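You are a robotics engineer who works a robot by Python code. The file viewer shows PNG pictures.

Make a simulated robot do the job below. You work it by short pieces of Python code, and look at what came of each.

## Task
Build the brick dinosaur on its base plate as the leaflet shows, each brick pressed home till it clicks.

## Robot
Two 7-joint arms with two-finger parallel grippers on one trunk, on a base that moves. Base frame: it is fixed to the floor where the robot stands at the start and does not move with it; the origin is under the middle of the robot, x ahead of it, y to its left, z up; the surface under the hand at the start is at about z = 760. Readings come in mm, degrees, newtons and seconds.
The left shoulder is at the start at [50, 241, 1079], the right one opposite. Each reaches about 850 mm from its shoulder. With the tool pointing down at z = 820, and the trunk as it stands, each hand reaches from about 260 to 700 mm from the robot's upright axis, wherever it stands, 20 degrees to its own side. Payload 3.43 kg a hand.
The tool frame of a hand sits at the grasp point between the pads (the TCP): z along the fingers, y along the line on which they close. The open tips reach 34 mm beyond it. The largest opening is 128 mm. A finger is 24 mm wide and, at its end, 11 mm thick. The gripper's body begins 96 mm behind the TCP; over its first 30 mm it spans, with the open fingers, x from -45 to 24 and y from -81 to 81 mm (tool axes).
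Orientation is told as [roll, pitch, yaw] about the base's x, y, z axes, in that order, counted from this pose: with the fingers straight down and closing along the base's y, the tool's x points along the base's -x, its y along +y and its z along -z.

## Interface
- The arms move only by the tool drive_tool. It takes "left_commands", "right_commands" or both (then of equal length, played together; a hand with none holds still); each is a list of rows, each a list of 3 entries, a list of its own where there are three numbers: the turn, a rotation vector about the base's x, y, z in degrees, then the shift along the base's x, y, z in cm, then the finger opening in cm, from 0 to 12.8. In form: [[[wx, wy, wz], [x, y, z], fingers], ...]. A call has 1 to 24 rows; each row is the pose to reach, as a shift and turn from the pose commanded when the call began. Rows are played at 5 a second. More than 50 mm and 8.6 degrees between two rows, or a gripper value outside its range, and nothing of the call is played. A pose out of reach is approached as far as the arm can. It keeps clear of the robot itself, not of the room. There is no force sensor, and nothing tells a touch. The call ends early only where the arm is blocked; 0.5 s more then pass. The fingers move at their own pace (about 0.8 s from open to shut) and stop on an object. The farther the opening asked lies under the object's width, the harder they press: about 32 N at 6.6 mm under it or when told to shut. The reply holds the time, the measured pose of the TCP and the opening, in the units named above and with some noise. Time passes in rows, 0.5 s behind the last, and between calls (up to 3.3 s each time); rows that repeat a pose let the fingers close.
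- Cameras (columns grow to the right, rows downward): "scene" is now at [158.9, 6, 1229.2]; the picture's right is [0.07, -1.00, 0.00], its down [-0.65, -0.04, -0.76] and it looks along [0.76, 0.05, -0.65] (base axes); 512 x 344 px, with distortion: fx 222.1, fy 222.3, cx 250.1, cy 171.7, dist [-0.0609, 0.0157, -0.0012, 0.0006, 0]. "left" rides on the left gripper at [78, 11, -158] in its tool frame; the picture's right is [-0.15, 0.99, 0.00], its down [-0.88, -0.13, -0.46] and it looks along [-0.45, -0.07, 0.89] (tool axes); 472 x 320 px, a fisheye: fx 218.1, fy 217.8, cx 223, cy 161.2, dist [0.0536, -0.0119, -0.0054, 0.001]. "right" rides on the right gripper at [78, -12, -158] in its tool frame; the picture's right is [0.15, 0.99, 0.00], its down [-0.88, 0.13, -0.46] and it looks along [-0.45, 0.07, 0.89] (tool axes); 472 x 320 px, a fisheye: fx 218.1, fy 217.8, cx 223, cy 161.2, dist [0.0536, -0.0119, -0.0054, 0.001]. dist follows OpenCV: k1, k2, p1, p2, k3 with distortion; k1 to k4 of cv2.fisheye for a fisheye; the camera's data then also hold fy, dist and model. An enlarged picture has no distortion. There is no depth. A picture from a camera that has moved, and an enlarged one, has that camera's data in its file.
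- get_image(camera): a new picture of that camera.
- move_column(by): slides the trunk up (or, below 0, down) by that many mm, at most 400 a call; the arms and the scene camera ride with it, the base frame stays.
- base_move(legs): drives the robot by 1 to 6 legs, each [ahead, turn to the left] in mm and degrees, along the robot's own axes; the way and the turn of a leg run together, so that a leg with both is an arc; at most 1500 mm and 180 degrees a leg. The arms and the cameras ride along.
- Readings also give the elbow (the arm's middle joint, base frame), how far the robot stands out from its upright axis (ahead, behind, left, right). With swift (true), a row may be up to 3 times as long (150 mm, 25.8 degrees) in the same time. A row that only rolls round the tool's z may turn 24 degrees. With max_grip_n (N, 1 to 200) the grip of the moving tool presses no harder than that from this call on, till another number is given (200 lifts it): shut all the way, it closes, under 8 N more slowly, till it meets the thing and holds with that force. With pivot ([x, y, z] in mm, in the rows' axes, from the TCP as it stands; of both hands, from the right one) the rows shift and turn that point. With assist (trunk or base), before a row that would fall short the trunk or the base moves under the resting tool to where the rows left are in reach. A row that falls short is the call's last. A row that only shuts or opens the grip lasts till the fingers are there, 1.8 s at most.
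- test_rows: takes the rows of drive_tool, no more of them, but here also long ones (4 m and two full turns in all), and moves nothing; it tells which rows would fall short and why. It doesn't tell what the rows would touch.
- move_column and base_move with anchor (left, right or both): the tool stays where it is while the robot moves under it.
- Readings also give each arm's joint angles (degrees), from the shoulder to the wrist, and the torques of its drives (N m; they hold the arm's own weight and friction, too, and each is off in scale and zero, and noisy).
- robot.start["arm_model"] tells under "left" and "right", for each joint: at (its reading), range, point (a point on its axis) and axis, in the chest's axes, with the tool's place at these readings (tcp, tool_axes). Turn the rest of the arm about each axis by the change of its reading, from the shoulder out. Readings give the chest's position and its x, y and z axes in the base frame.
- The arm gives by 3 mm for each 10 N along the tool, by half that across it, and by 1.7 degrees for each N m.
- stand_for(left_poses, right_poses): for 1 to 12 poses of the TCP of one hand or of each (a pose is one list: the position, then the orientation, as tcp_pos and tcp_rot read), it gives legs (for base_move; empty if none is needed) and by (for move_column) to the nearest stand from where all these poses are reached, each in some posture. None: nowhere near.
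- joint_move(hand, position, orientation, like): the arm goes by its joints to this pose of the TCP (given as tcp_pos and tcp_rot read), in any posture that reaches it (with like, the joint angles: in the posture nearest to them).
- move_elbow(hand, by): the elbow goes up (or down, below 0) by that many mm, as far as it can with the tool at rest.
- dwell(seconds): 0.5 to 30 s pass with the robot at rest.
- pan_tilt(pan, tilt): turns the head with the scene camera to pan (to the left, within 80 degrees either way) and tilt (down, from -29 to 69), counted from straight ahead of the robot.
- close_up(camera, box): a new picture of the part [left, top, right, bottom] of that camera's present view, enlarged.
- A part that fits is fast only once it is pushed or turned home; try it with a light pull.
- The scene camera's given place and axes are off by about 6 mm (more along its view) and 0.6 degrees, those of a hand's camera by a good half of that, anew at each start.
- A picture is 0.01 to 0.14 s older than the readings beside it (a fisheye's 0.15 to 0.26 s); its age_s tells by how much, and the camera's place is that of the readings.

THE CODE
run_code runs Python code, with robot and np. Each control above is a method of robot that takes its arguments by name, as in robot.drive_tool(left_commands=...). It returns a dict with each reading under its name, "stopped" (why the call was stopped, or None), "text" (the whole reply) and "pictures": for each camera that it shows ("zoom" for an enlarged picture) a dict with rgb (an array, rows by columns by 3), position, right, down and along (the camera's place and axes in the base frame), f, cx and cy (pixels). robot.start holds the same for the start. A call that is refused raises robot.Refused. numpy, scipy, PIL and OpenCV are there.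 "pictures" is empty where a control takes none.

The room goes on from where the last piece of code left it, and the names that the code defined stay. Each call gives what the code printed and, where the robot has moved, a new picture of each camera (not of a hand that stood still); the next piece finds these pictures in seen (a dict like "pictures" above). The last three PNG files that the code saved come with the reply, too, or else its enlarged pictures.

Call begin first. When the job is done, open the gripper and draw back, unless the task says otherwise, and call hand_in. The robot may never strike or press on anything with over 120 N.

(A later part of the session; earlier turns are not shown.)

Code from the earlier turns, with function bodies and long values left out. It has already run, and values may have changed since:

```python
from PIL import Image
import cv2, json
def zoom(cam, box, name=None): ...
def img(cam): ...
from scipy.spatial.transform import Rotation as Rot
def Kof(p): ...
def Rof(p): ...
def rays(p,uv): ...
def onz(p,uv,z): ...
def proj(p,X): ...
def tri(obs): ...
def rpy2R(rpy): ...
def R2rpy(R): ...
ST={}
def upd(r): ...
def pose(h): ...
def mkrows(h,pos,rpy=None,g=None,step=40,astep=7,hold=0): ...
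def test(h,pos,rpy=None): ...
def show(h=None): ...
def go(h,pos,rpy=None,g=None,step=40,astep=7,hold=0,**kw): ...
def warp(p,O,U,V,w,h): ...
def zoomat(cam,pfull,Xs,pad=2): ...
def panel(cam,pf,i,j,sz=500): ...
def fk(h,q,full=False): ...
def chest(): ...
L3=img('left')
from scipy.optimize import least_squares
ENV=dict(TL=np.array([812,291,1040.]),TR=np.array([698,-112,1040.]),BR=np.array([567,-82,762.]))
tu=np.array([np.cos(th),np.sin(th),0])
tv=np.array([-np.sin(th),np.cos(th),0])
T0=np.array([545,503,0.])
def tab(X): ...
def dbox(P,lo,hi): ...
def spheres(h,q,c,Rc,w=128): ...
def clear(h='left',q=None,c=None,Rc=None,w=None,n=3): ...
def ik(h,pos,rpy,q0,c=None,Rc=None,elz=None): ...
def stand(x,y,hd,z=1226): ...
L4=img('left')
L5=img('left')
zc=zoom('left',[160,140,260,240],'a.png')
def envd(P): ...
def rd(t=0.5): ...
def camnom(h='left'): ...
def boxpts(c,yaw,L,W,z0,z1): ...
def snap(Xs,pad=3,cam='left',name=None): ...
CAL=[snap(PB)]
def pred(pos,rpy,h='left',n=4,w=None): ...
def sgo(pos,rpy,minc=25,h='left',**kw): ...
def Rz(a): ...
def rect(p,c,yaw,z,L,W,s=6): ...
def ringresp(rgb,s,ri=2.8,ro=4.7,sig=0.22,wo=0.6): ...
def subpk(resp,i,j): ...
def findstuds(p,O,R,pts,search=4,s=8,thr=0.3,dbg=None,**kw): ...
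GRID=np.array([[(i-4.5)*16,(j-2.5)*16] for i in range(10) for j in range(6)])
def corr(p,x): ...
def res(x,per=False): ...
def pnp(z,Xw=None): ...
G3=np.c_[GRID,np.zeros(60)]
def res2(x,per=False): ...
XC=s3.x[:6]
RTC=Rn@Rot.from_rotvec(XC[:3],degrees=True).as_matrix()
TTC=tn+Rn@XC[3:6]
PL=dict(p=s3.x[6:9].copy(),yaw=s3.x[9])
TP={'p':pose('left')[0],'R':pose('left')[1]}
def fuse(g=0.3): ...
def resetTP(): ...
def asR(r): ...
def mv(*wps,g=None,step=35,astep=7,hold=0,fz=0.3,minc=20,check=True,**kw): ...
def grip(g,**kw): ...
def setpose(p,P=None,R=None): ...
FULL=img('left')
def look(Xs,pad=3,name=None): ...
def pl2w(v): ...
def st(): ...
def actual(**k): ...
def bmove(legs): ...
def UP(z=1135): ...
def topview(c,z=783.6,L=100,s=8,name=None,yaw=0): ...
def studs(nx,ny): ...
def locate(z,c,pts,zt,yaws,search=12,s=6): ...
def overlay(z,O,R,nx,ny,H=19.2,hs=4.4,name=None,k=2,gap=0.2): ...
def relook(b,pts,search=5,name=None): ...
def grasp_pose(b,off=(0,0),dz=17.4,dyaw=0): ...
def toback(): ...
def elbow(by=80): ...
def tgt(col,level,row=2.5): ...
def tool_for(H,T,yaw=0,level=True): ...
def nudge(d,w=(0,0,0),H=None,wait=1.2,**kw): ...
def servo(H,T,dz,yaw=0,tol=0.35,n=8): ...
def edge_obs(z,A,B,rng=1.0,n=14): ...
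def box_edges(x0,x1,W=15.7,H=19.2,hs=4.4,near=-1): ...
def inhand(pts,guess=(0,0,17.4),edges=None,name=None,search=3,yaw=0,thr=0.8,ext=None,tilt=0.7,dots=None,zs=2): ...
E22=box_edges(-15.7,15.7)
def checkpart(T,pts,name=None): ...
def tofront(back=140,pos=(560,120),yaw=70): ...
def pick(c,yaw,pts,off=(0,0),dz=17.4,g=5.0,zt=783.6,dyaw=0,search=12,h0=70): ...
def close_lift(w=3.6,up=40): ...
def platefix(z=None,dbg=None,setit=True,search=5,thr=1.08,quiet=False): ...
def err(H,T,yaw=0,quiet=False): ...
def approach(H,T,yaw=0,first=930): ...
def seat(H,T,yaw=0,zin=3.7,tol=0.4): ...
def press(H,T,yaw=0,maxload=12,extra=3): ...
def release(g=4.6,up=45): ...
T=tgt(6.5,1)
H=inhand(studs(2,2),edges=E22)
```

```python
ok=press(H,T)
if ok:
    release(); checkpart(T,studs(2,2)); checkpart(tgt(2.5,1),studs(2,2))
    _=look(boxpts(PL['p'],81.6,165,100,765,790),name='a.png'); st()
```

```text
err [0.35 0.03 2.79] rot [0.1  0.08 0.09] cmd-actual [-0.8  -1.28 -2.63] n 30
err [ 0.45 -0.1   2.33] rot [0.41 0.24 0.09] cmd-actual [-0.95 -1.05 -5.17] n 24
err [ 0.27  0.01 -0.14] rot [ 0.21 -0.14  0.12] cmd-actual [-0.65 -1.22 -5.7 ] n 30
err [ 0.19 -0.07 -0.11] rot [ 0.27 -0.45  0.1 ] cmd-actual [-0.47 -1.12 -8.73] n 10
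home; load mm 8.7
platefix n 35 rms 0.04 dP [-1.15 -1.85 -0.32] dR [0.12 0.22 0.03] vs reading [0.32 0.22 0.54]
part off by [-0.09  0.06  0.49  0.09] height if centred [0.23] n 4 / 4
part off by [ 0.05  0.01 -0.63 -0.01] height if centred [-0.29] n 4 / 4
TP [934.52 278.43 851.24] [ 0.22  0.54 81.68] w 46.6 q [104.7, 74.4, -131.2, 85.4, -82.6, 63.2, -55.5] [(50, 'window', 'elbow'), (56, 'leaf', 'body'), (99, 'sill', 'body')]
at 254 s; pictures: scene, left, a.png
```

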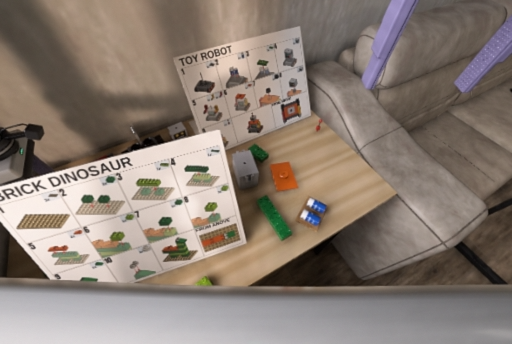

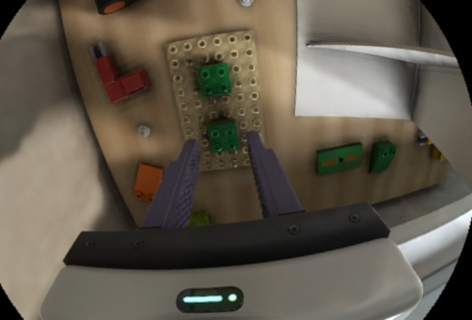

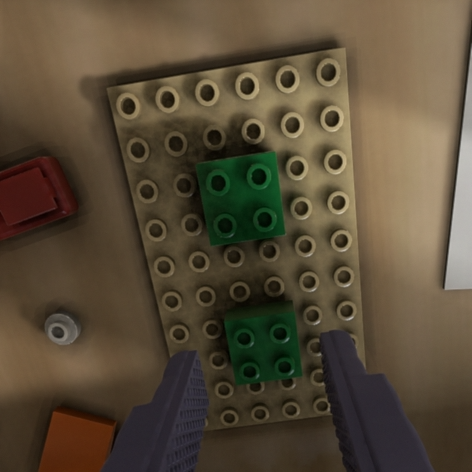

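```python
_pf1=platefix
def platefix(z=None,dbg=None,setit=True,search=5,thr=1.08,quiet=False):
    if z is None: z=look(boxpts(PL['p'],PL['yaw'],165,100,765,771),1)
    Xw=pl2w(G3); q=z; H,W=z['rgb'].shape[:2]
    for ps in range(2):
        uv,sc,o=findstuds(q,PL['p'],Rz(PL['yaw']),GRID,search=search if ps==0 else 0.5,dbg=dbg if ps else None,thr=thr)
        k=(sc>thr)&(uv.min(1)>12)&(uv[:,0]<W-12)&(uv[:,1]<H-12)
        if k.sum()<6: raise Exception('too few studs')
        for lim in ((1.0,0.6) if ps==0 else (0.8,0.3,0.25,0.25)):
            t=least_squares(lambda y:(proj(corr(q,y),Xw[k])-uv[k]).ravel(),np.zeros(6),loss='cauchy',f_scale=0.15)
            q=corr(q,t.x); e=np.linalg.norm(proj(q,Xw)-uv,axis=1); k&=e<lim
    R=Rof(q)@RTC.T; P=q['position']-R@TTC; PL['n']=int(k.sum())
    if not quiet: print('platefix n',k.sum(),'rms',round(float(e[k].std()),3),'dP',P-TP['p'],'dR',Rot.from_matrix(R@TP['R'].T).as_rotvec(degrees=True),'vs reading',P-pose('left')[0])
    if k.sum()<8: raise Exception('too few studs')
    if setit: TP['p'],TP['R']=P,R
    return P,R,q
mv(([940,270,900],None),([990,290,900],[0,-5,83]),fz=0); rd(1.2); platefix(); st()
C1=look([[960,380,760],[1130,380,760],[1130,460,900],[940,460,900],[940,390,900]],name='a.png')
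mv(([1010,270,990],[0,-12,100]),fz=0); rd(1.2); fuse(0.7); st()
C2=look([[960,380,760],[1130,380,760],[1130,460,900],[940,460,900],[940,390,900]],name='b.png')
```

```text
platefix n 50 rms 0.055 dP [0.52 3.6  0.82] dR [-0.1  -0.15  0.05] vs reading [-1.18  0.2   0.32]
TP [990.52 293.6  900.82] [-0.17 -4.92 83.06] w 46.6 q [105.7, 67.8, -127.2, 71.9, -81.4, 72.9, -60.4] [(69, 'back', 'body'), (78, 'window', 'elbow'), (91, 'leaf', 'body')]
TP [1009.72  270.07  990.21] [  0.07 -11.86  99.79] w 46.6 q [105.4, 59.1, -115.3, 61.2, -85.5, 91.7, -45.2] [(38, 'back', 'body'), (118, 'window', 'elbow'), (122, 'wallL', 'fore')]
at 259 s; pictures: scene, left, a.png, b.png
```

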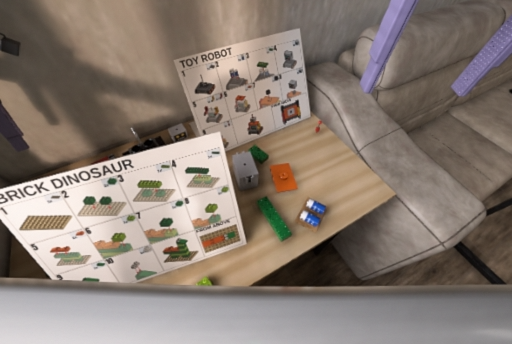

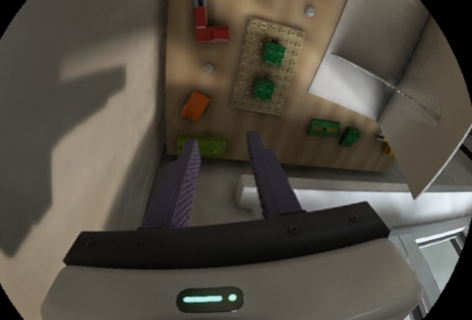

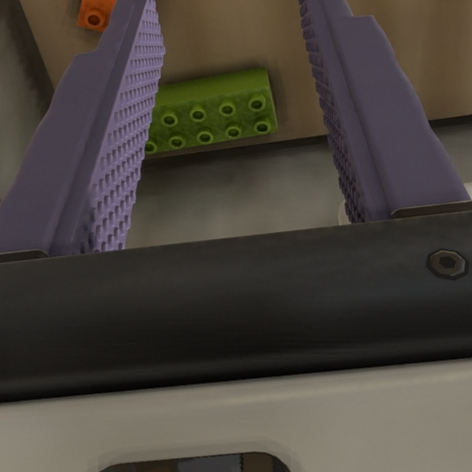

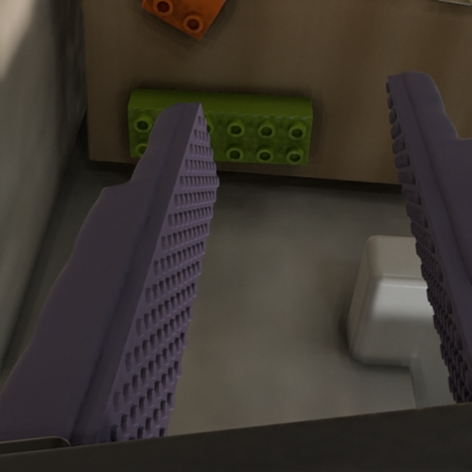

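```python
zcc=corr(zc,XC)
for n,a,b_ in [('sill bottom corner',(351,209),(369,238)),('sill top corner',(362,244),(380,279)),('sill top at wall',(372,330),(357,363)),('reveal',(430,325),(412,365)),('table corner',(123,216),(90,160))]:
    X,e=tri([(zcc,a),(C2,b_)]); print(n,X,tab(X),np.round(e,1))
print('table corner',tab(onz(zcc,[(123,216),(400,170)],760)),tab(onz(C2,[(90,160),(400,184),(84,0)],760)))
b=locate(zcc,(1025,403),studs(6,2),783.6,np.arange(-20,20,2),search=14); print(b)
# wall corner line: vertical line seen in both views
def vline(obs):
    A=[];B=[]
    for p,uv in obs:
        for d in rays(p,uv):
            n=np.array([-d[1],d[0]]);n/=np.linalg.norm(n);A.append(n);B.append(n@p['position'][:2])
    return np.linalg.lstsq(np.array(A),np.array(B),rcond=None)[0]
v=vline([(zcc,[(105,250),(62,405)]),(C2,[(70,165),(5,365)])]); print('wall corner',v,tab(np.r_[v,0]))
mv(([990,280,960],[0,-5,90]),fz=0,g=12.8,minc=10); rd(1.2); fuse(0.7); st()
C3=look([[960,380,760],[1160,380,760],[1160,460,900],[940,460,900],[940,390,900]],name='a.png')
```

```text
sill bottom corner [964.65 423.44 834.22] [426.17 -28.57 834.22] [2.4 2.4]
sill top corner [961.43 429.66 857.17] [422.22 -22.78 857.17] [1.8 1.8]
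sill top at wall [968.88 477.44 867.83] [423.88  25.55 867.83] [3.1 3.1]
reveal [939.14 487.4  861.49] [393.16  31.86 861.49] [2.8 2.8]
table corner [1129.    470.2   709.77] [583.71  37.59 709.77] [2. 2.]
table corner [[566.78   3.62 760.  ]
 [394.47  -4.95 760.  ]] [[576.16   0.48 760.  ]
 [396.56  -4.7  760.  ]
 [578.02 -98.42 760.  ]]
{'sc': array([1.11, 1.15, 1.16, 1.24, 1.18, 1.21, 1.22, 1.21, 1.19, 1.21, 1.18, 1.15], dtype=float32), 'p': array([1033.25,  406.44,  783.6 ]), 'yaw': -1.12, 'rms': 0.25, 'free': array([1034.05,  408.3 ,   -1.16,  780.28])}
wall corner [1154.47  501.67] [605.21  71.9    0.  ]
TP [989.58 279.58 958.88] [ 0.   -5.14 90.  ] w 127.9 q [104.2, 68.4, -114.1, 72.4, -85.9, 84.5, -52.1] [(65, 'back', 'body'), (76, 'window', 'elbow'), (93, 'leaf', 'fing')]
at 261 s; pictures: scene, left, a.png
```

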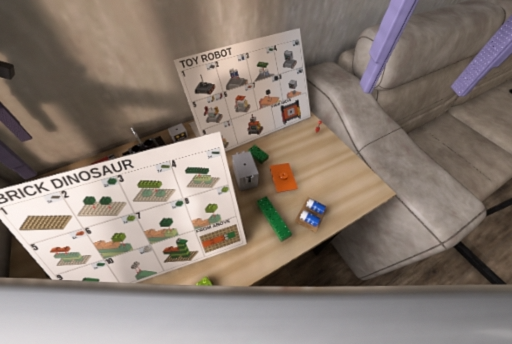

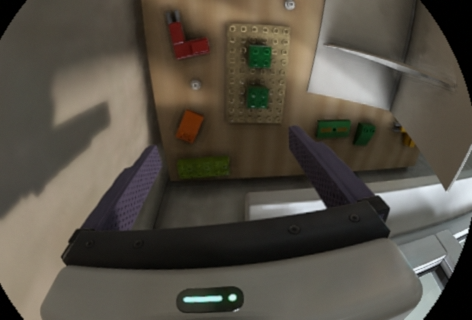

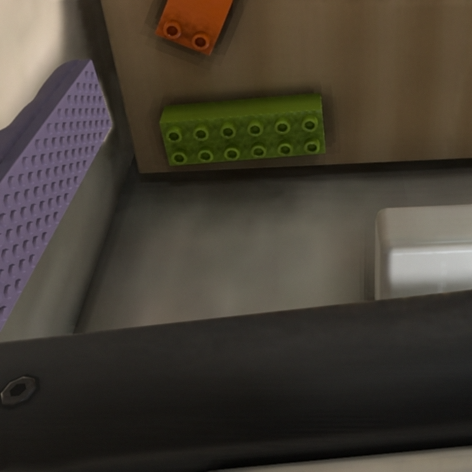

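```python
def bearing(p,uv,vs=(10,20,30,40)):
    o=tab(p['position']); out=[]
    for d in rays(p,uv):
        dd=np.array([d@tu,d@tv,d[2]]); out.append([ (o+dd*(v-o[1])/dd[1])[[0,2]] for v in vs])
    return np.array(out).reshape(len(out),-1).round(0)
print(bearing(zcc,[(105,250),(62,405)]));print(bearing(C2,[(70,165),(5,365)]));print(bearing(C3,[(125,190),(77,333)]))
print(tab(onz(C3,[(138,173),(100,0),(470,160)],760)))
F=[corr(c_['full'],XC) for c_ in CAL]
ims=[]
for p_ in [corr(L5,XC),corr(L4,XC),F[4],F[7],F[0],corr(L3,XC)]:
    im=cv2.resize(p_['rgb'],None,fx=2,fy=2,interpolation=cv2.INTER_CUBIC).copy()
    im=(255*(im/255.)**0.7).astype(np.uint8)
    for (u,v),col in [((585,20),(255,0,0)),((600,20),(0,0,255))]:
        for z_ in range(760,1100,25):
            X=T0+tu*u+tv*v+[0,0,z_]; q=(proj(p_,X)[0]+.5)*2; cv2.circle(im,(int(q[0]),int(q[1])),2,col,-1)
    for u,v,z_ in [(425,-45,890),(425,-45,860),(425,20,890),(425,-28,860)]:
        q=(proj(p_,T0+tu*u+tv*v+[0,0,z_])[0]+.5)*2; cv2.circle(im,(int(q[0]),int(q[1])),2,(0,255,0) if v!=-28 else (255,255,0),-1)
    c0=(proj(p_,T0+tu*500+tv*0+[0,0,860])[0]*2).astype(int); x0_,y0_=np.clip(c0[0]-160,0,944-320),np.clip(c0[1]-160,0,640-320)
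    ims.append(im[y0_:y0_+320,x0_:x0_+320])
Image.fromarray(np.vstack([np.hstack(ims[:3]),np.hstack(ims[3:])])).save('a.png')
```

```text
[[575. 785. 580. 770. 585. 756. 590. 741.]
 [574. 911. 579. 900. 584. 889. 589. 878.]]
[[589. 754. 591. 742. 594. 729. 596. 716.]
 [589. 899. 592. 892. 594. 884. 597. 876.]]
[[587. 763. 591. 750. 595. 737. 600. 725.]
 [586. 878. 591. 870. 595. 861. 599. 853.]]
[[ 576.8    -1.58  760.  ]
 [ 579.4  -121.64  760.  ]
 [ 361.96   -5.01  760.  ]]
at 261 s; pictures: a.png
```

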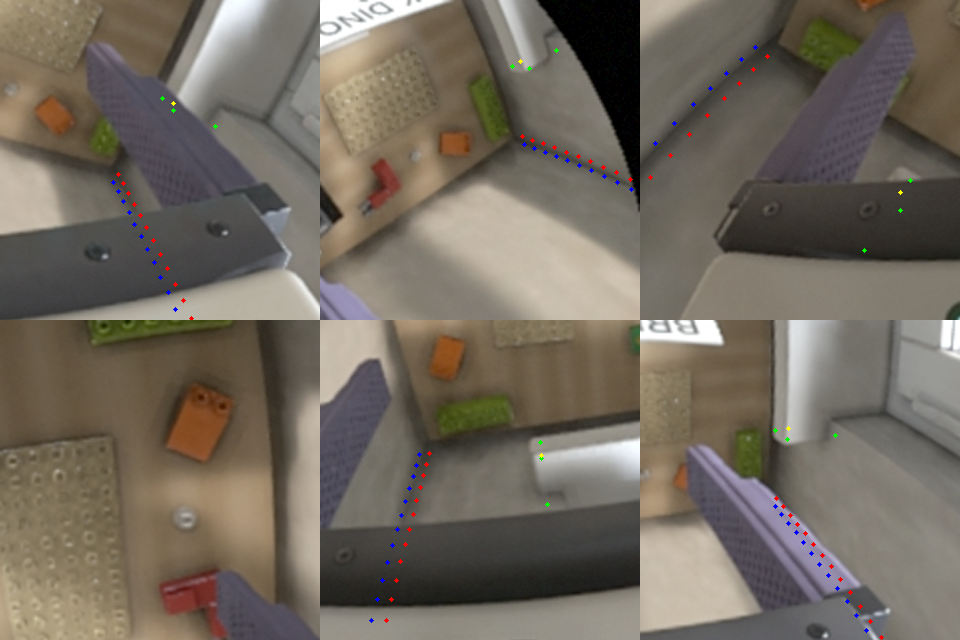

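```python
_envd1=envd
def envd(P):
    d=_envd1(P); t=tab(P)
    d['back']=dbox(t,[587,-2000,0],[900,300,2500]); d['sill']=dbox(t,[-900,-46,855],[437,200,895])
    d['wallL']=np.minimum(dbox(t,[390,15,0],[900,300,2500]),dbox(t,[-900,15,0],[900,300,880])); return d
b=locate(C3,(1033,406),studs(6,2),783.6,np.arange(-8,8,2),search=8); print(b['free'],b['p'],b['sc'].min())
for lean in (18,22,26):
  for off in (0,8,12):
    R=rpy2R([0,-lean,88.8]); tip=np.array([1034-off,409,768.]); P=tip-34*R[:,2]
    for elz in (200,None):
        q,e=ik('left',P,[0,-lean,88.8],np.array(ST['left_joint angles']),elz=elz)
        if elz: qa=q
    print(lean,off,round(e,1),q.round(),clear('left',q,w=102+2*off,n=4),clear('left',qa,w=102+2*off,n=4))
```

```text
[1041.33  403.66   -3.13  781.78] [1040.98  402.46  783.6 ] 1.1488259
18 0 0.0 [  76.   56. -116.   37.  -83.   66.  -71.] [(1, 'back', 'body'), (6, 'sill', 'body'), (34, 'wallL', 'fing'), (55, 'leaf', 'fore')] [(1, 'back', 'body'), (6, 'sill', 'body'), (34, 'wallL', 'fing'), (62, 'leaf', 'fore')]
18 8 0.0 [  78.   58. -117.   42.  -84.   66.  -68.] [(6, 'sill', 'body'), (9, 'back', 'body'), (35, 'wallL', 'fing'), (61, 'leaf', 'fore')] [(6, 'sill', 'body'), (9, 'back', 'body'), (35, 'wallL', 'fing'), (67, 'leaf', 'fore')]
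18 12 0.0 [  78.   59. -118.   44.  -84.   66.  -67.] [(6, 'sill', 'body'), (13, 'back', 'body'), (35, 'wallL', 'fing'), (63, 'leaf', 'fore')] [(6, 'sill', 'body'), (13, 'back', 'body'), (35, 'wallL', 'fing'), (68, 'leaf', 'fore')]
22 0 0.0 [  76.   53. -118.   37.  -85.   67.  -68.] [(0, 'back', 'body'), (10, 'sill', 'body'), (35, 'wallL', 'fing'), (47, 'leaf', 'fore')] [(0, 'back', 'body'), (10, 'sill', 'body'), (35, 'wallL', 'fing'), (54, 'leaf', 'fore')]
22 8 0.0 [  78.   56. -119.   42.  -87.   67.  -65.] [(8, 'back', 'body'), (10, 'sill', 'body'), (35, 'wallL', 'fing'), (52, 'leaf', 'fore')] [(8, 'back', 'body'), (10, 'sill', 'body'), (35, 'wallL', 'fing'), (59, 'leaf', 'fore')]
22 12 0.0 [  78.   57. -119.   44.  -87.   67.  -63.] [(10, 'sill', 'body'), (12, 'back', 'body'), (35, 'wallL', 'fing'), (53, 'leaf', 'fore')] [(10, 'sill', 'body'), (12, 'back', 'body'), (35, 'wallL', 'fing'), (60, 'leaf', 'fore')]
26 0 0.0 [  75.   51. -118.   36.  -88.   69.  -65.] [(-1, 'back', 'body'), (17, 'sill', 'body'), (36, 'wallL', 'fing'), (38, 'leaf', 'fore')] [(-1, 'back', 'body'), (17, 'sill', 'body'), (36, 'wallL', 'fing'), (46, 'leaf', 'fore')]
26 8 0.0 [  77.   54. -118.   41.  -91.   69.  -62.] [(7, 'back', 'body'), (17, 'sill', 'body'), (36, 'wallL', 'fing'), (42, 'leaf', 'fore')] [(7, 'back', 'body'), (17, 'sill', 'body'), (36, 'wallL', 'fing'), (50, 'leaf', 'fore')]
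26 12 0.0 [  76.   55. -116.   44.  -93.   70.  -60.] [(11, 'back', 'body'), (17, 'sill', 'body'), (36, 'wallL', 'fing'), (43, 'leaf', 'fore')] [(11, 'back', 'body'), (17, 'sill', 'body'), (36, 'wallL', 'fing'), (52, 'leaf', 'fore')]
at 261 s; pictures: none, as the robot has not moved
```

```python
print('orangeB',onz(C3,[(172,30),(201,42)],783.6),onz(C3,[(155,35),(211,56)],779))
for roll,pit,x in [(20,0,1020),(20,-8,1030),(24,-8,1030),(20,-5,1025)]:
    R=rpy2R([roll,pit,-3]); P=np.array([x,404,771.])-34*R[:,2]
    q,e=ik('left',P,[roll,pit,-3],np.array([80,56,-118,42,-87,67,-150.]))
    print(roll,pit,round(e,1),q.round(),clear('left',q,w=44,n=4))
for roll,y in [(0,362),(3,362),(0,355)]:
    R=rpy2R([roll,0,-3]); P=np.array([1005,y,765.])-34*R[:,2]
    q,e=ik('left',P,[roll,0,-3],np.array([80,56,-118,42,-87,67,-150.]))
    print(roll,y,round(e,1),q.round(),clear('left',q,w=44,n=4))
mv(([985,290,940],[0,-5,90]),([985,290,940],[10,-5,40]),([990,310,930],[20,-5,-3]),g=6.0,fz=0,minc=15); elbow(100); rd(1.2); fuse(0.7); st()
C4=look([[880,200,760],[1130,260,760],[1130,460,800],[900,460,800]],name='a.png')
```

```text
orangeB [[1064.46  326.04  783.6 ]
 [1050.85  335.24  783.6 ]] [[1075.47  329.57  779.  ]
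 [1048.36  346.55  779.  ]]
20 0 0.0 [  80.   59. -119.   48.  -88.   66. -154.] [(19, 'wallL', 'fing'), (28, 'sill', 'body'), (39, 'back', 'wrist'), (60, 'leaf', 'fore')]
20 -8 0.0 [  82.   64. -120.   59.  -97.   60. -143.] [(18, 'sill', 'body'), (18, 'wallL', 'fing'), (54, 'back', 'body'), (61, 'leaf', 'fore')]
24 -8 0.0 [  82.   62. -122.   58.  -99.   62. -139.] [(20, 'sill', 'body'), (20, 'wallL', 'fing'), (51, 'leaf', 'fore'), (53, 'back', 'body')]
20 -5 0.0 [  81.   63. -120.   56.  -93.   62. -147.] [(19, 'wallL', 'fing'), (21, 'sill', 'body'), (53, 'back', 'body'), (62, 'leaf', 'fore')]
0 362 0.0 [  76.   67. -110.   51.  -72.   61. -167.] [(8, 'sill', 'body'), (15, 'wallL', 'body'), (55, 'back', 'wrist'), (82, 'window', 'elbow')]
3 362 0.0 [  78.   66. -112.   53.  -76.   62. -163.] [(11, 'sill', 'body'), (22, 'wallL', 'body'), (54, 'back', 'wrist'), (79, 'leaf', 'fore')]
0 355 0.0 [  77.   66. -111.   52.  -73.   61. -166.] [(9, 'sill', 'body'), (21, 'wallL', 'body'), (54, 'back', 'wrist'), (82, 'leaf', 'fore')]
elbow [749.7, 398.8, 1271.5] [117.2, 61.5, -143.4, 78.9, -89.4, 75.1, -133.4] [(50, 'sill', 'fing'), (65, 'leaf', 'cam'), (74, 'back', 'body')]
TP [989.3  309.65 929.79] [20.07 -4.86 -2.93] w 60.2 q [117.1, 61.5, -143.3, 78.9, -89.5, 75.2, -133.4] [(50, 'sill', 'fing'), (65, 'leaf', 'cam'), (74, 'back', 'body')]
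at 267 s; pictures: scene, left, a.png
```

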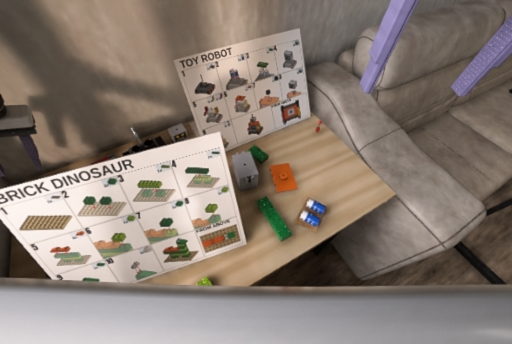

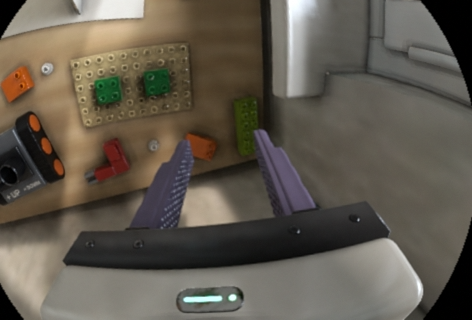

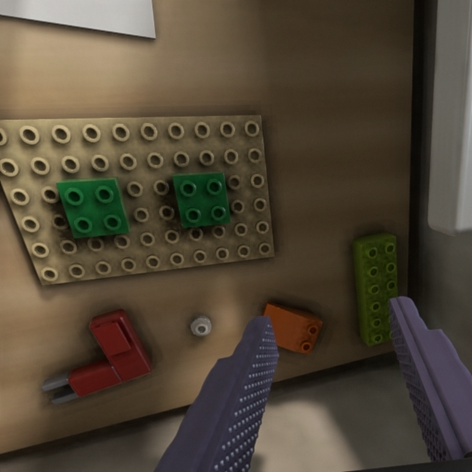

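```python
ft=setpose(FULL,np.zeros(3),np.eye(3))
for uv in [(62,258),(389,235),(42,310),(423,290),(68,268),(400,250)]:
    d=rays(ft,uv)[0]; print(uv,[ (ft['position']+d*(x-ft['position'][0])/d[0]).round(0) for x in (24,18)])
platefix(); C4=look([[950,380,760],[1130,380,760],[1130,460,900],[940,480,900],[940,390,900]],name='a.png')
b=locate(C4,(1038,405),studs(6,2),783.6,np.arange(-8,8,2),search=8); print(b['free'],b['p'],b['sc'].round(1))
mv(([985,290,940],[10,-10,40]),([1010,320,900],[0,-26,87]),g=12.8,fz=0,minc=12); rd(1.2); fuse(0.7); st()
C5=look([[950,380,760],[1160,380,760],[1160,460,900],[940,480,900],[940,390,900]],name='b.png')
b=locate(C5,(1038,405),studs(6,2),783.6,np.arange(-8,8,2),search=8); print(b['free'],b['p'],b['sc'].round(1))
```

```text
(62, 258) [array([  24.,  -64., -114.]), array([  18.,  -72., -110.])]
(389, 235) [array([  24.,   62., -117.]), array([  18.,   67., -113.])]
(42, 310) [array([  24.,  -59., -140.]), array([  18.,  -67., -138.])]
(423, 290) [array([  24.,   61., -141.]), array([  18.,   66., -139.])]
(68, 268) [array([  24.,  -57., -119.]), array([  18.,  -65., -115.])]
(400, 250) [array([  24.,   62., -125.]), array([  18.,   67., -121.])]
platefix n 50 rms 0.054 dP [ 1.02 -1.48 -0.14] dR [ 0.14  0.22 -0.01] vs reading [ 1.32 -1.33 -0.05]
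[1042.82  403.7    -3.22  782.43] [1042.28  403.18  783.6 ] [1.2 1.2 1.2 1.2 1.2 1.2 1.2 0.3 1.2 0.4 1.1 0.3]
TP [1010.07  320.07  900.49] [ -0.21 -26.07  87.14] w 127.8 q [94.2, 57.9, -119.7, 63.3, -97.2, 83.6, -50.4] [(18, 'back', 'body'), (61, 'sill', 'fing'), (96, 'leaf', 'fore')]
[1042.98  402.6    -3.19  782.66] [1042.77  401.68  783.6 ] [1.2 1.2 1.1 1.2 1.1 1.2 1.1 1.2 1.2 1.2 1.1 1.2]
at 272 s; pictures: scene, left, a.png, b.png
```

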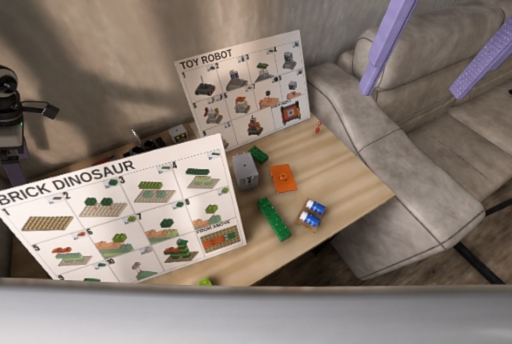

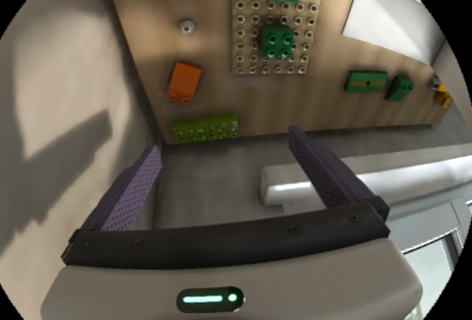

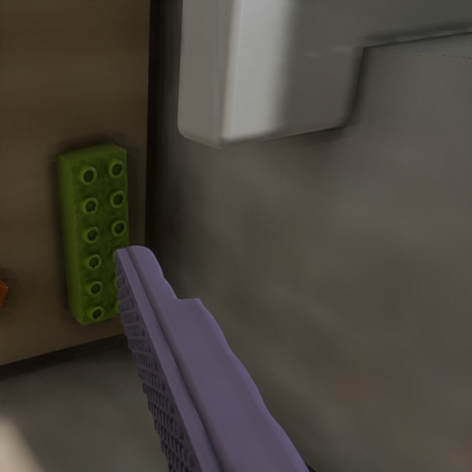

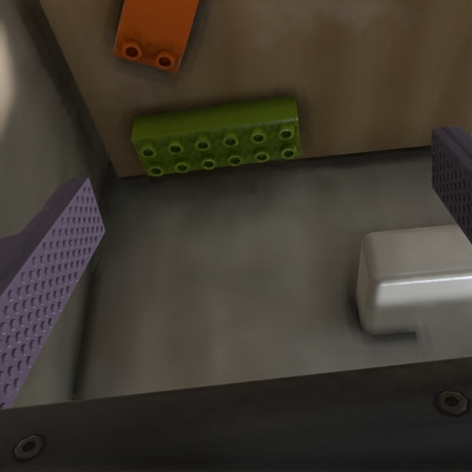

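```python
for n,a,b_ in [('sill bottom corner',(180,133),(363,234)),('sill top corner',(221,146),(377,283)),('sill top at wall',(345,125),(365,333)),('reveal',(364,47),(417,330))]:
    X,e=tri([(C4,a),(C5,b_)]); print(n,X,tab(X),np.round(e,1))
print(bearing(C5,[(104,230),(76,395)])); print(tab(onz(C5,[(119,177),(38,0)],760)))
print('brick',tab([1043,403,783]))
for lean in (24,28,32):
  for off in (10,13,15):
    R=rpy2R([0,-lean,86.8]); tip=np.array([1043,403,769.])-off*Rz(-3.2)[:,0]+4*Rz(-3.2)[:,1]; P=tip-34*R[:,2]
    q,e=ik('left',P,[0,-lean,86.8],np.array(ST['left_joint angles']))
    print(lean,off,round(e,1),q.round(),clear('left',q,w=128,n=4))
```

```text
sill bottom corner [971.12 409.69 849.83] [434.24 -41.44 849.83] [0.3 0.3]
sill top corner [969.65 407.64 879.82] [433.03 -43.66 879.82] [0.3 0.3]
sill top at wall [976.61 465.12 877.86] [433.04  14.24 877.86] [0.3 0.3]
reveal [948.68 468.44 879.14] [404.91  14.19 879.14] [0.9 0.9]
[[587. 794. 591. 786. 595. 779. 598. 771.]
 [590. 901. 594. 897. 597. 894. 601. 890.]]
[[ 577.4    -2.09  760.  ]
 [ 581.78 -130.36  760.  ]]
brick [506.41 -39.45 783.  ]
24 10 0.0 [  75.   53. -116.   38.  -89.   68.  -67.] [(3, 'back', 'body'), (13, 'sill', 'body'), (38, 'wallL', 'fing'), (44, 'leaf', 'fore')]
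24 13 0.0 [  76.   54. -117.   40.  -90.   68.  -65.] [(6, 'back', 'body'), (14, 'sill', 'body'), (39, 'wallL', 'fing'), (45, 'leaf', 'fore')]
24 15 0.0 [  76.   55. -117.   41.  -90.   67.  -65.] [(8, 'back', 'body'), (14, 'sill', 'body'), (39, 'wallL', 'fing'), (46, 'leaf', 'fore')]
28 10 0.0 [  75.   51. -118.   37.  -92.   69.  -64.] [(2, 'back', 'body'), (21, 'sill', 'body'), (34, 'leaf', 'fore'), (39, 'wallL', 'fing')]
28 13 0.0 [  76.   52. -118.   39.  -92.   69.  -63.] [(5, 'back', 'body'), (21, 'sill', 'body'), (36, 'leaf', 'fore'), (39, 'wallL', 'fing')]
28 15 0.0 [  76.   52. -119.   41.  -92.   69.  -62.] [(7, 'back', 'body'), (21, 'sill', 'body'), (37, 'leaf', 'fore'), (39, 'wallL', 'fing')]
32 10 0.0 [  74.   48. -119.   36.  -94.   70.  -61.] [(1, 'back', 'body'), (25, 'leaf', 'fore'), (29, 'sill', 'body'), (40, 'wallL', 'fing')]
32 13 0.0 [  75.   49. -120.   38.  -94.   70.  -60.] [(4, 'back', 'body'), (27, 'leaf', 'fore'), (29, 'sill', 'body'), (40, 'wallL', 'fing')]
32 15 0.0 [  75.   49. -120.   39.  -94.   70.  -59.] [(6, 'back', 'body'), (28, 'leaf', 'fore'), (29, 'sill', 'body'), (40, 'wallL', 'fing')]
at 272 s; pictures: none, as the robot has not moved
```

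```python
def envd(P):
    d=_envd1(P); t=tab(P)
    d['back']=dbox(t,[590,-2000,0],[900,300,2500]); d['sill']=dbox(t,[-900,-44,848],[435,200,882])
    d['wallL']=np.minimum(dbox(t,[403,14,0],[900,300,2500]),dbox(t,[-900,14,0],[900,300,880])); return d
def l26pose(b):
    f=b['free']; R=rpy2R([-2,-24,f[2]+90]); tip=np.array([f[0],f[1],f[3]-14])+Rz(f[2])@[-12,4,0]; return tip-34*R[:,2],R
elbow(100); rd(1); b=relook(b,studs(6,2))
P,R=l26pose(b); mv((P-R[:,2]*70+[-5,0,0],R),fz=0,minc=8); rd(1.2); b=relook(b,studs(6,2)); st()
P,R=l26pose(b); mv((P-R[:,2]*36,R),fz=0,minc=6,step=12); rd(1.2); b=relook(b,studs(6,2)); st(); print(pose('left')[0]-TP['p'])
P,R=l26pose(b); print(R.T@(P-TP['p']))
_=look(boxpts(b['free'][:2],0,180,90,760,800),name='a.png')
```

```text
elbow [775.6, 342.6, 1258.2] [107.9, 51.0, -147.4, 63.7, -80.3, 73.6, -50.7] [(20, 'back', 'body'), (64, 'sill', 'fing'), (110, 'leaf', 'body')]
brick [1042.92  402.57   -3.09  782.83] sc 1.14
brick [1044.35  402.26   -3.19  782.66] sc 1.15
TP [1020.25  365.2   863.78] [ -2.   -24.    86.91] w 127.8 q [97.3, 59.2, -134.2, 60.9, -90.0, 70.5, -54.4] [(18, 'back', 'fing'), (19, 'sill', 'fing'), (68, 'wallL', 'fing')]
brick [1043.56  402.7    -3.33  782.24] sc 1.13
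TP [1028.56  378.65  832.56] [ -2.   -24.    86.81] w 127.8 q [89.3, 58.0, -128.6, 53.8, -90.0, 68.2, -58.0] [(11, 'back', 'fing'), (18, 'sill', 'fing'), (52, 'wallL', 'fing')]
[-0.76 -0.05  0.44]
[-0.22  0.89 36.52]
at 278 s; pictures: scene, left, a.png
```

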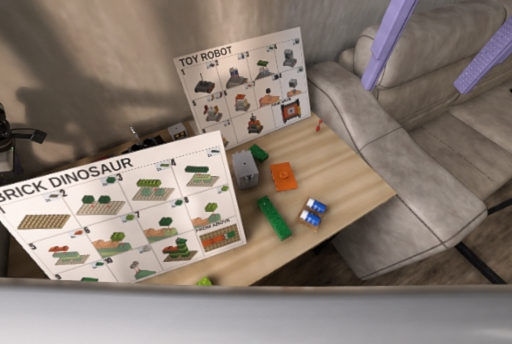

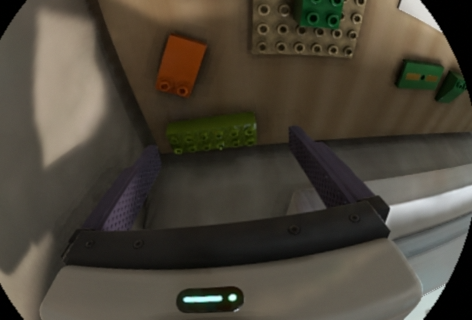

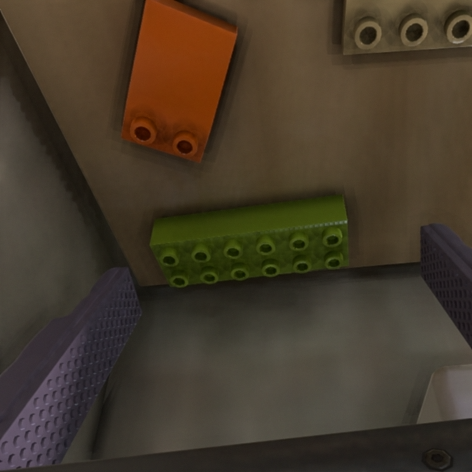

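```python
mv((P-R[:,2]*16,R),fz=0,minc=5,step=8); rd(1.2); b=relook(b,studs(6,2)); P,R=l26pose(b); print(R.T@(P-TP['p']))
mv((P,R),fz=0,minc=5,step=6); rd(1.2); b=relook(b,studs(6,2)); P,R=l26pose(b); print(R.T@(P-TP['p'])); st(); print(pose('left')[0]-TP['p'],ST['left_joint torques'])
_=look(boxpts(b['free'][:2],0,180,90,760,800),name='a.png')
```

```text
brick [1043.16  401.39   -3.46  782.18] sc 1.09
[ 1.21  0.34 15.51]
brick [1043.97  402.71   -3.1   782.62] sc 1.06
[-1.35 -0.79  0.15]
TP [1029.4   392.38  799.22] [ -2.   -24.    86.54] w 127.8 q [81.7, 56.8, -124.6, 48.4, -89.7, 64.6, -60.6] [(12, 'back', 'fing'), (18, 'sill', 'fing'), (39, 'wallL', 'fing')]
[-0.7   0.32 -0.12] [12.66, 1.44, 3.49, -2.76, -0.38, 0.1, 0.03]
at 282 s; pictures: scene, left, a.png
```

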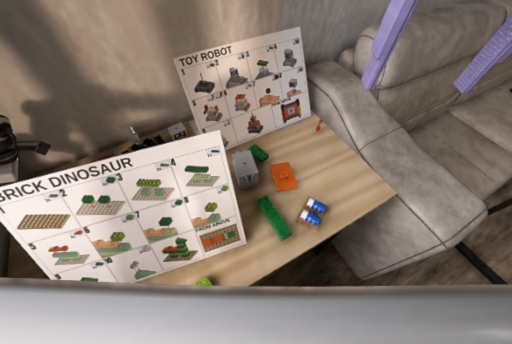

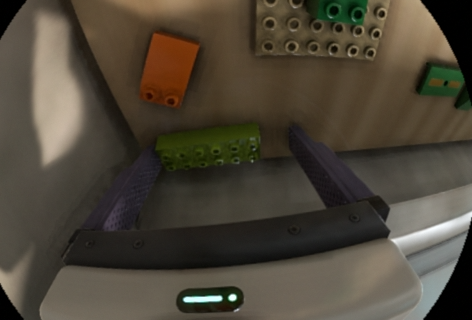

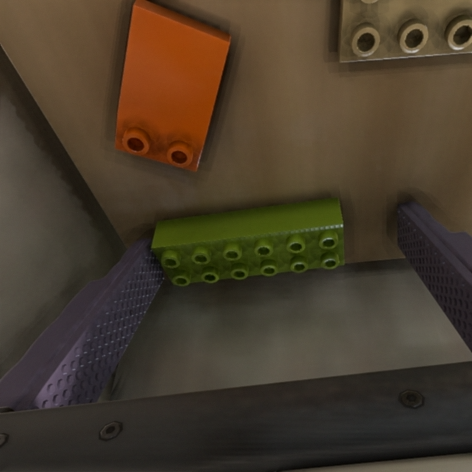

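```python
for g in (12.0,11.2,10.4,9.8): grip(g)
b=relook(dict(free=b['free']+[-11,0,0,0]),studs(6,2),search=8)
grip(0); rd(0.6); print(ST['left_grip_width']); b=relook(b,studs(6,2))
G26=dict(t=TP['R'].T@(np.r_[b['free'][:2],b['free'][3]]-TP['p']),R=TP['R'].T@Rz(b['free'][2])); print(G26['t'])
mv((TP['p']+[-6,-4,20],None),(TP['p']+[-25,-25,45],None),fz=0,minc=5,step=10); rd(1); st()
_=look(boxpts(TP['p']+[0,14,0],0,150,90,TP['p'][2]-40,TP['p'][2]),name='a.png')
```

```text
brick [1030.36  404.96   -4.11  782.44] sc 1.11
94.9
brick [1031.2   405.08   -3.99  782.36] sc 1.06
[-4.81 -0.31 20.62]
TP [1004.4   367.38  844.22] [ -2.   -24.    86.54] w 94.9 q [92.3, 63.4, -125.7, 65.8, -97.1, 72.3, -51.5] [(23, 'sill', 'fing'), (37, 'back', 'body'), (67, 'wallL', 'fing')]
at 291 s; pictures: scene, left, a.png
```

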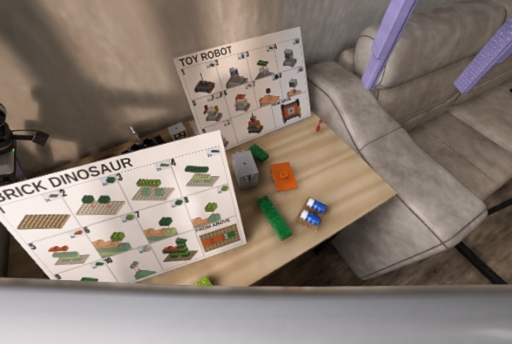

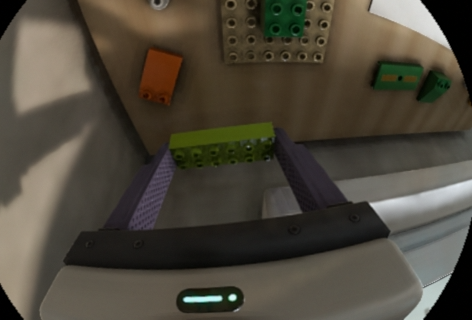

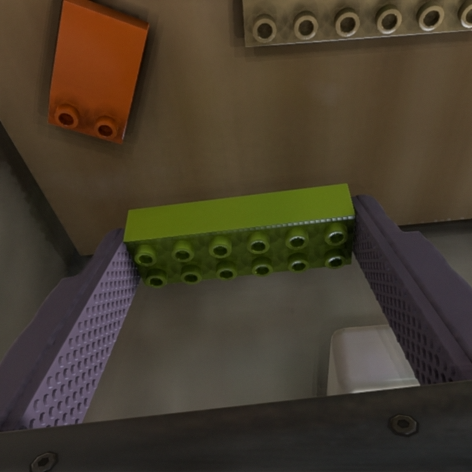

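```python
mv(([960,290,960],None),([940,250,1140],[0,-15,70]),fz=0.7); st()
bb=np.array(ST['robot x, y, heading']); pr=Rz(bb[2])@[370,-370,1170]+[bb[0],bb[1],0]
go('right',pr,[0,0,bb[2]-15]); show('right')
mv(([730,70,1140],[0,-15,30])); bmove([[-150,0]])
mv(([540,20,1100],[-2,-24,-7]),([500,-45,900],[-2,-24,-7]),fz=0); rd(1.2); fuse(0.8); st()
robot.pan_tilt(pan=0,tilt=55)
zz=look(boxpts([540,-40],0,200,300,760,790),name='a.png')
```

```text
TP [ 940.21  251.4  1139.65] [ -0.07 -15.28  70.07] w 94.9 q [126.9, 64.7, -111.6, 85.1, -89.5, 111.6, -59.8] [(82, 'window', 'elbow'), (85, 'back', 'body'), (98, 'leaf', 'fing')]
right [386.1, -415.4, 1166.7] [0.1, 0.1, -49.9] w 128.0 q [124.8, 71.4, -94.6, 107.2, -69.8, 113.5, -125.7] el [112.1, -421.2, 1276.9]
t 294.7 base [297.7, 98.5, -35.0] chest [296.1, 98.1, 1212.7] stopped None
base [176.9 182.6 -35.1] [(97, 'window', 'elbow'), (130, 'leaf', 'fing'), (264, 'wallL', 'elbow')]
TP [501.52 -43.96 900.08] [ -2.   -23.92  -7.  ] w 94.9 q [100.5, 0.2, -116.8, 108.0, -106.8, 77.6, -40.8] [(100, 'leaf', 'fing'), (203, 'window', 'upper'), (298, 'sill', 'upper')]
at 305 s; pictures: scene, right, left, a.png
```

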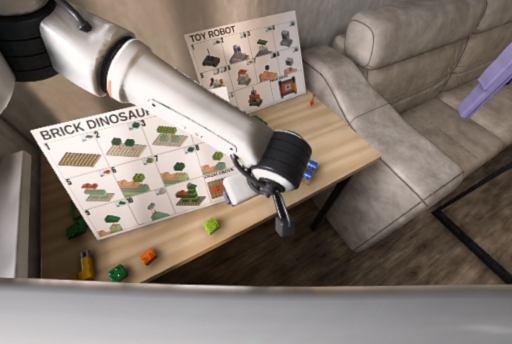

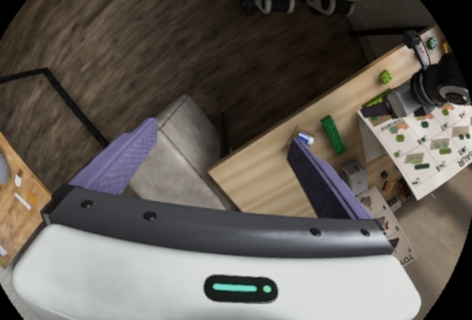

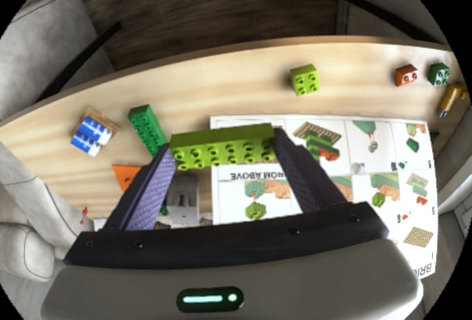

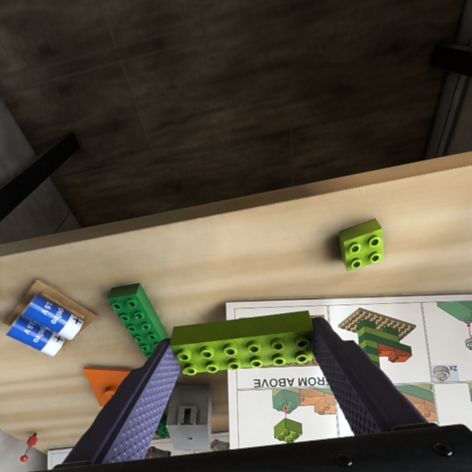

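```python
print('edge',onz(zz,[(200,211),(300,187)],760),'leaflet',onz(zz,[(226,303),(330,300)],762),'2x8',onz(zz,[(110,298),(138,295)],779))
O=np.array([512,-40,783.]); P=O-TP['R']@G26['t']
mv((P+[0,0,25],None),fz=0,minc=10); rd(1.2); fuse(0.5)
bl=relook(dict(free=np.array([526,63,6,783.])),studs(2,2),search=8)
zt=bl['free'][3]; P=np.array([512,-40,zt])-TP['R']@G26['t']
mv((P+[0,0,6],None),fz=0,minc=10,step=10); rd(1); mv((P+[0,0,-1],None),fz=0,minc=10,step=4); rd(1.2); print(pose('left')[0]-TP['p'],ST['left_joint torques'])
grip(10.2); grip(11.0); rd(0.5); mv((TP['p']-TP['R'][:,2]*50,None),fz=0,minc=10,step=15); rd(1)
b=relook(dict(free=np.array([512,-40,82.5,zt])),studs(6,2),search=6,name='a.png')
```

```text
edge [[461.63 -66.2  760.  ]
 [466.34  16.73 760.  ]] leaflet [[558.71 -74.85 762.  ]
 [587.17  35.08 762.  ]] 2x8 [[ 507.04 -177.89  779.  ]
 [ 511.59 -149.8   779.  ]]
brick [525.72  64.1    6.03 782.24] sc 1.05
[ 0.23 -0.46  1.18] [11.78, -0.59, 4.61, 0.11, 0.02, -0.01, -0.04]
brick [512.17 -40.64  82.72 782.48] sc 1.04
at 316 s; pictures: scene, left, a.png
```

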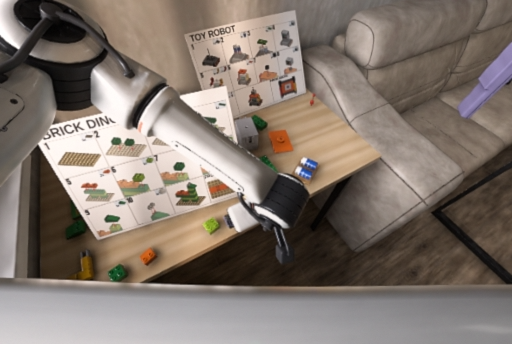

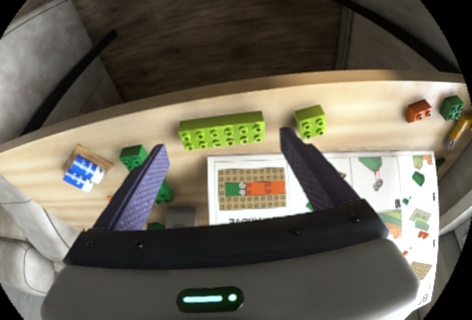

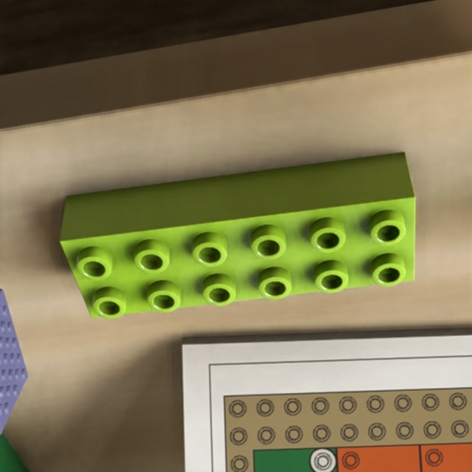

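```python
ENV['BR']=np.array([557,-78,762.]); MINC=[20]
_mv=mv
def mv(*a,minc=None,**k): return _mv(*a,minc=MINC[0] if minc is None else minc,**k)
MINC[0]=8
mv(([500,-40,890],[0,-10,30]),([508,-40,880],[0,0,82.7]),g=4.4)
b=pick((512,-40.6),82.7,studs(6,2),dz=13.6,g=4.4,search=6); st()
close_lift(); MINC[0]=20
E26=box_edges(-47.7,47.7); H=inhand(studs(6,2),guess=(0,0,13.6),edges=E26,name='a.png')
```

```text
found [511.08 -41.52  82.72 783.25] 1.25
brick [512.6  -43.73  82.83 782.85] sc 1.24
brick [512.13 -42.31  82.66 783.87] sc 1.15
left over [-0.47  1.42  1.02]
brick [511.87 -42.3   82.67 783.9 ] sc 1.16
left over [-0.26  0.01  0.03]
TP [512.13 -42.31 797.47] [ 0.    0.   82.83] w 44.7 q [80.6, 10.3, -112.5, 89.7, -99.9, 66.1, 21.3] [(11, 'leaf', 'fing'), (202, 'window', 'upper'), (299, 'sill', 'elbow')]
w 30.6
in hand [ 0.03  0.09 13.41 -0.05  0.01 -0.02] sc min 1.18 n 12 edge res [ 0.1   0.1   0.03  0.03 -0.18 -0.11] w 30.6
at 331 s; pictures: scene, left, a.png
```

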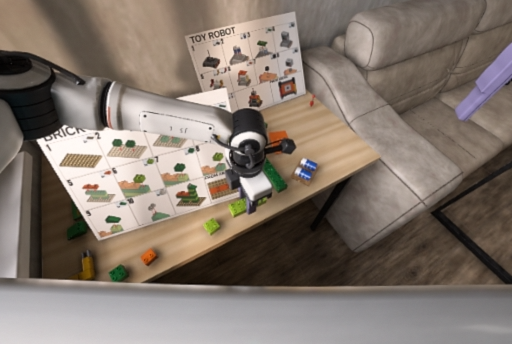

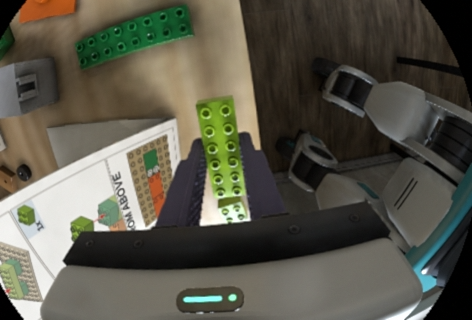

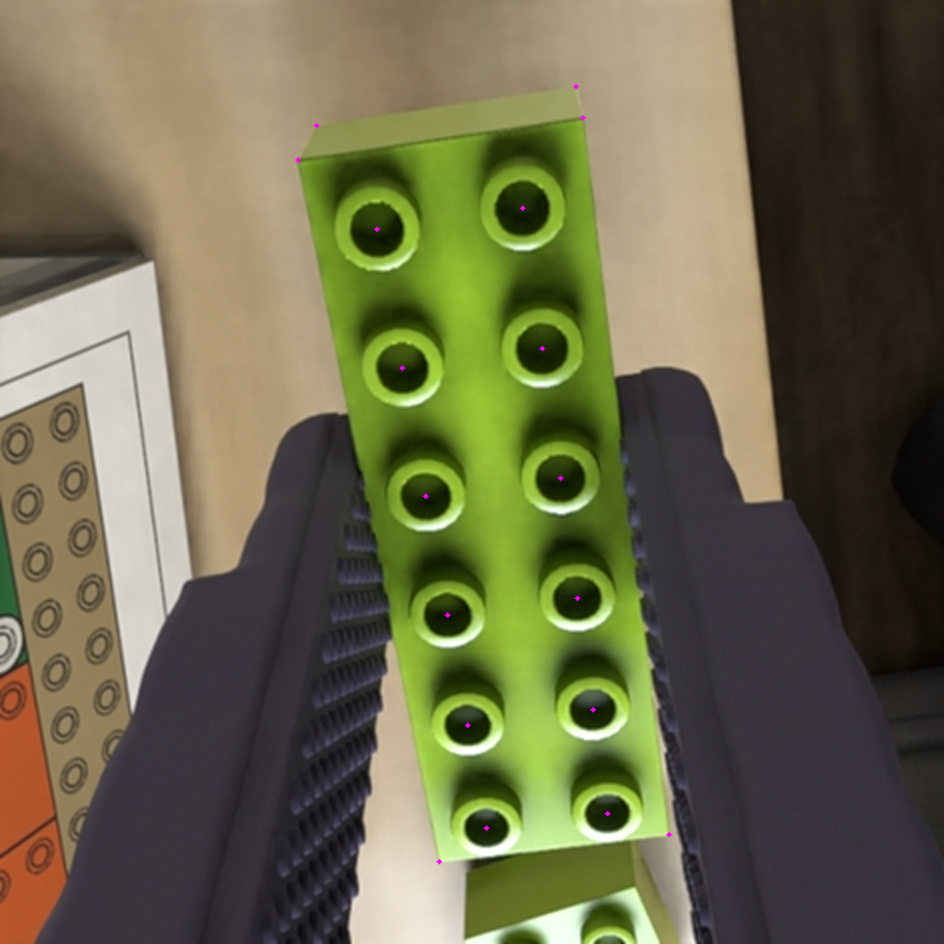

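```python
def toback(yaw=81.6,z=1140):
    UP(z); mv(([620,130,z],None))
    up=ST['trunk travel left (down, up)'][1]
    if up>6:
        c0=ST['chest position'][2]; upd(robot.move_column(by=float(up-2))); rd(1); TP['p']=TP['p']+[0,0,ST['chest position'][2]-c0]; fuse(0.7); print('column raised',up)
    b=np.array(ST['robot x, y, heading']); d=(np.array([299,98.])-b[:2])@Rz(b[2])[:2,0]
    bmove([[float(d),0]])
    mv(([930,230,z],[0,0,yaw]),fz=0.7)
mv(([505,-40,950],None)); toback(); T=tgt(4.5,2); approach(H,T); H=inhand(studs(6,2),guess=(0,0,13.6),edges=E26)
print(seat(H,T)); _=look(boxpts(PL['p'],81.6,165,100,765,810),name='a.png')
```

```text
column raised 18.0
base [296.3 100.9 -34.7] [(87, 'leaf', 'fing'), (160, 'wallL', 'elbow'), (160, 'window', 'elbow')]
elbow [732.3, 438.4, 1280.1] [120.9, 69.0, -143.3, 88.5, -77.9, 66.6, -51.7] [(43, 'leaf', 'body'), (64, 'window', 'elbow'), (89, 'back', 'body')]
platefix n 25 rms 0.041 dP [ 1.85 -0.56 -1.03] dR [ 0.01  0.08 -0.03] vs reading [ 1.55 -0.16 -1.43]
platefix n 19 rms 0.058 dP [-1.23  2.59 -2.35] dR [ 0.01 -0.08 -0.11] vs reading [0.37 0.27 0.21]
platefix n 19 rms 0.053 dP [ 0.28 -1.74  2.45] dR [ 0.15 -0.11 -0.06] vs reading [ 1.48  1.24 -0.79]
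TP [930.08 248.24 838.11] [-0.13 -0.17 81.52] w 30.6 q [98.0, 68.0, -130.4, 84.3, -83.0, 57.6, -50.5] [(54, 'leaf', 'fore'), (75, 'window', 'elbow'), (94, 'back', 'body')]
in hand [ 0.19  0.16 13.42  0.07 -0.09  0.  ] sc min 1.18 n 12 edge res [ 0.05 -0.01  0.    0.06 -0.11 -0.11] w 30.6
err [-1.79 -0.54 16.5 ] rot [-0.13 -0.25 -0.07] cmd-actual [-0.01  0.08 -0.06] n 20
err [0.16 0.7  8.12] rot [0.05 0.23 0.4 ] cmd-actual [-0.6  -0.68  0.15] n 23
err [-0.1   0.35  6.57] rot [ 0.09  0.22 -0.1 ] cmd-actual [-0.5  -0.88  0.24] n 22
err [ 0.22 -0.03  3.73] rot [ 0.1   0.27 -0.01] cmd-actual [-0.83 -0.5  -0.29] n 22
err [0.1  0.15 3.6 ] rot [-0.24  0.06 -0.03] cmd-actual [-0.66 -0.76 -1.65] n 22
True
at 359 s; pictures: scene, right, left, a.png
```

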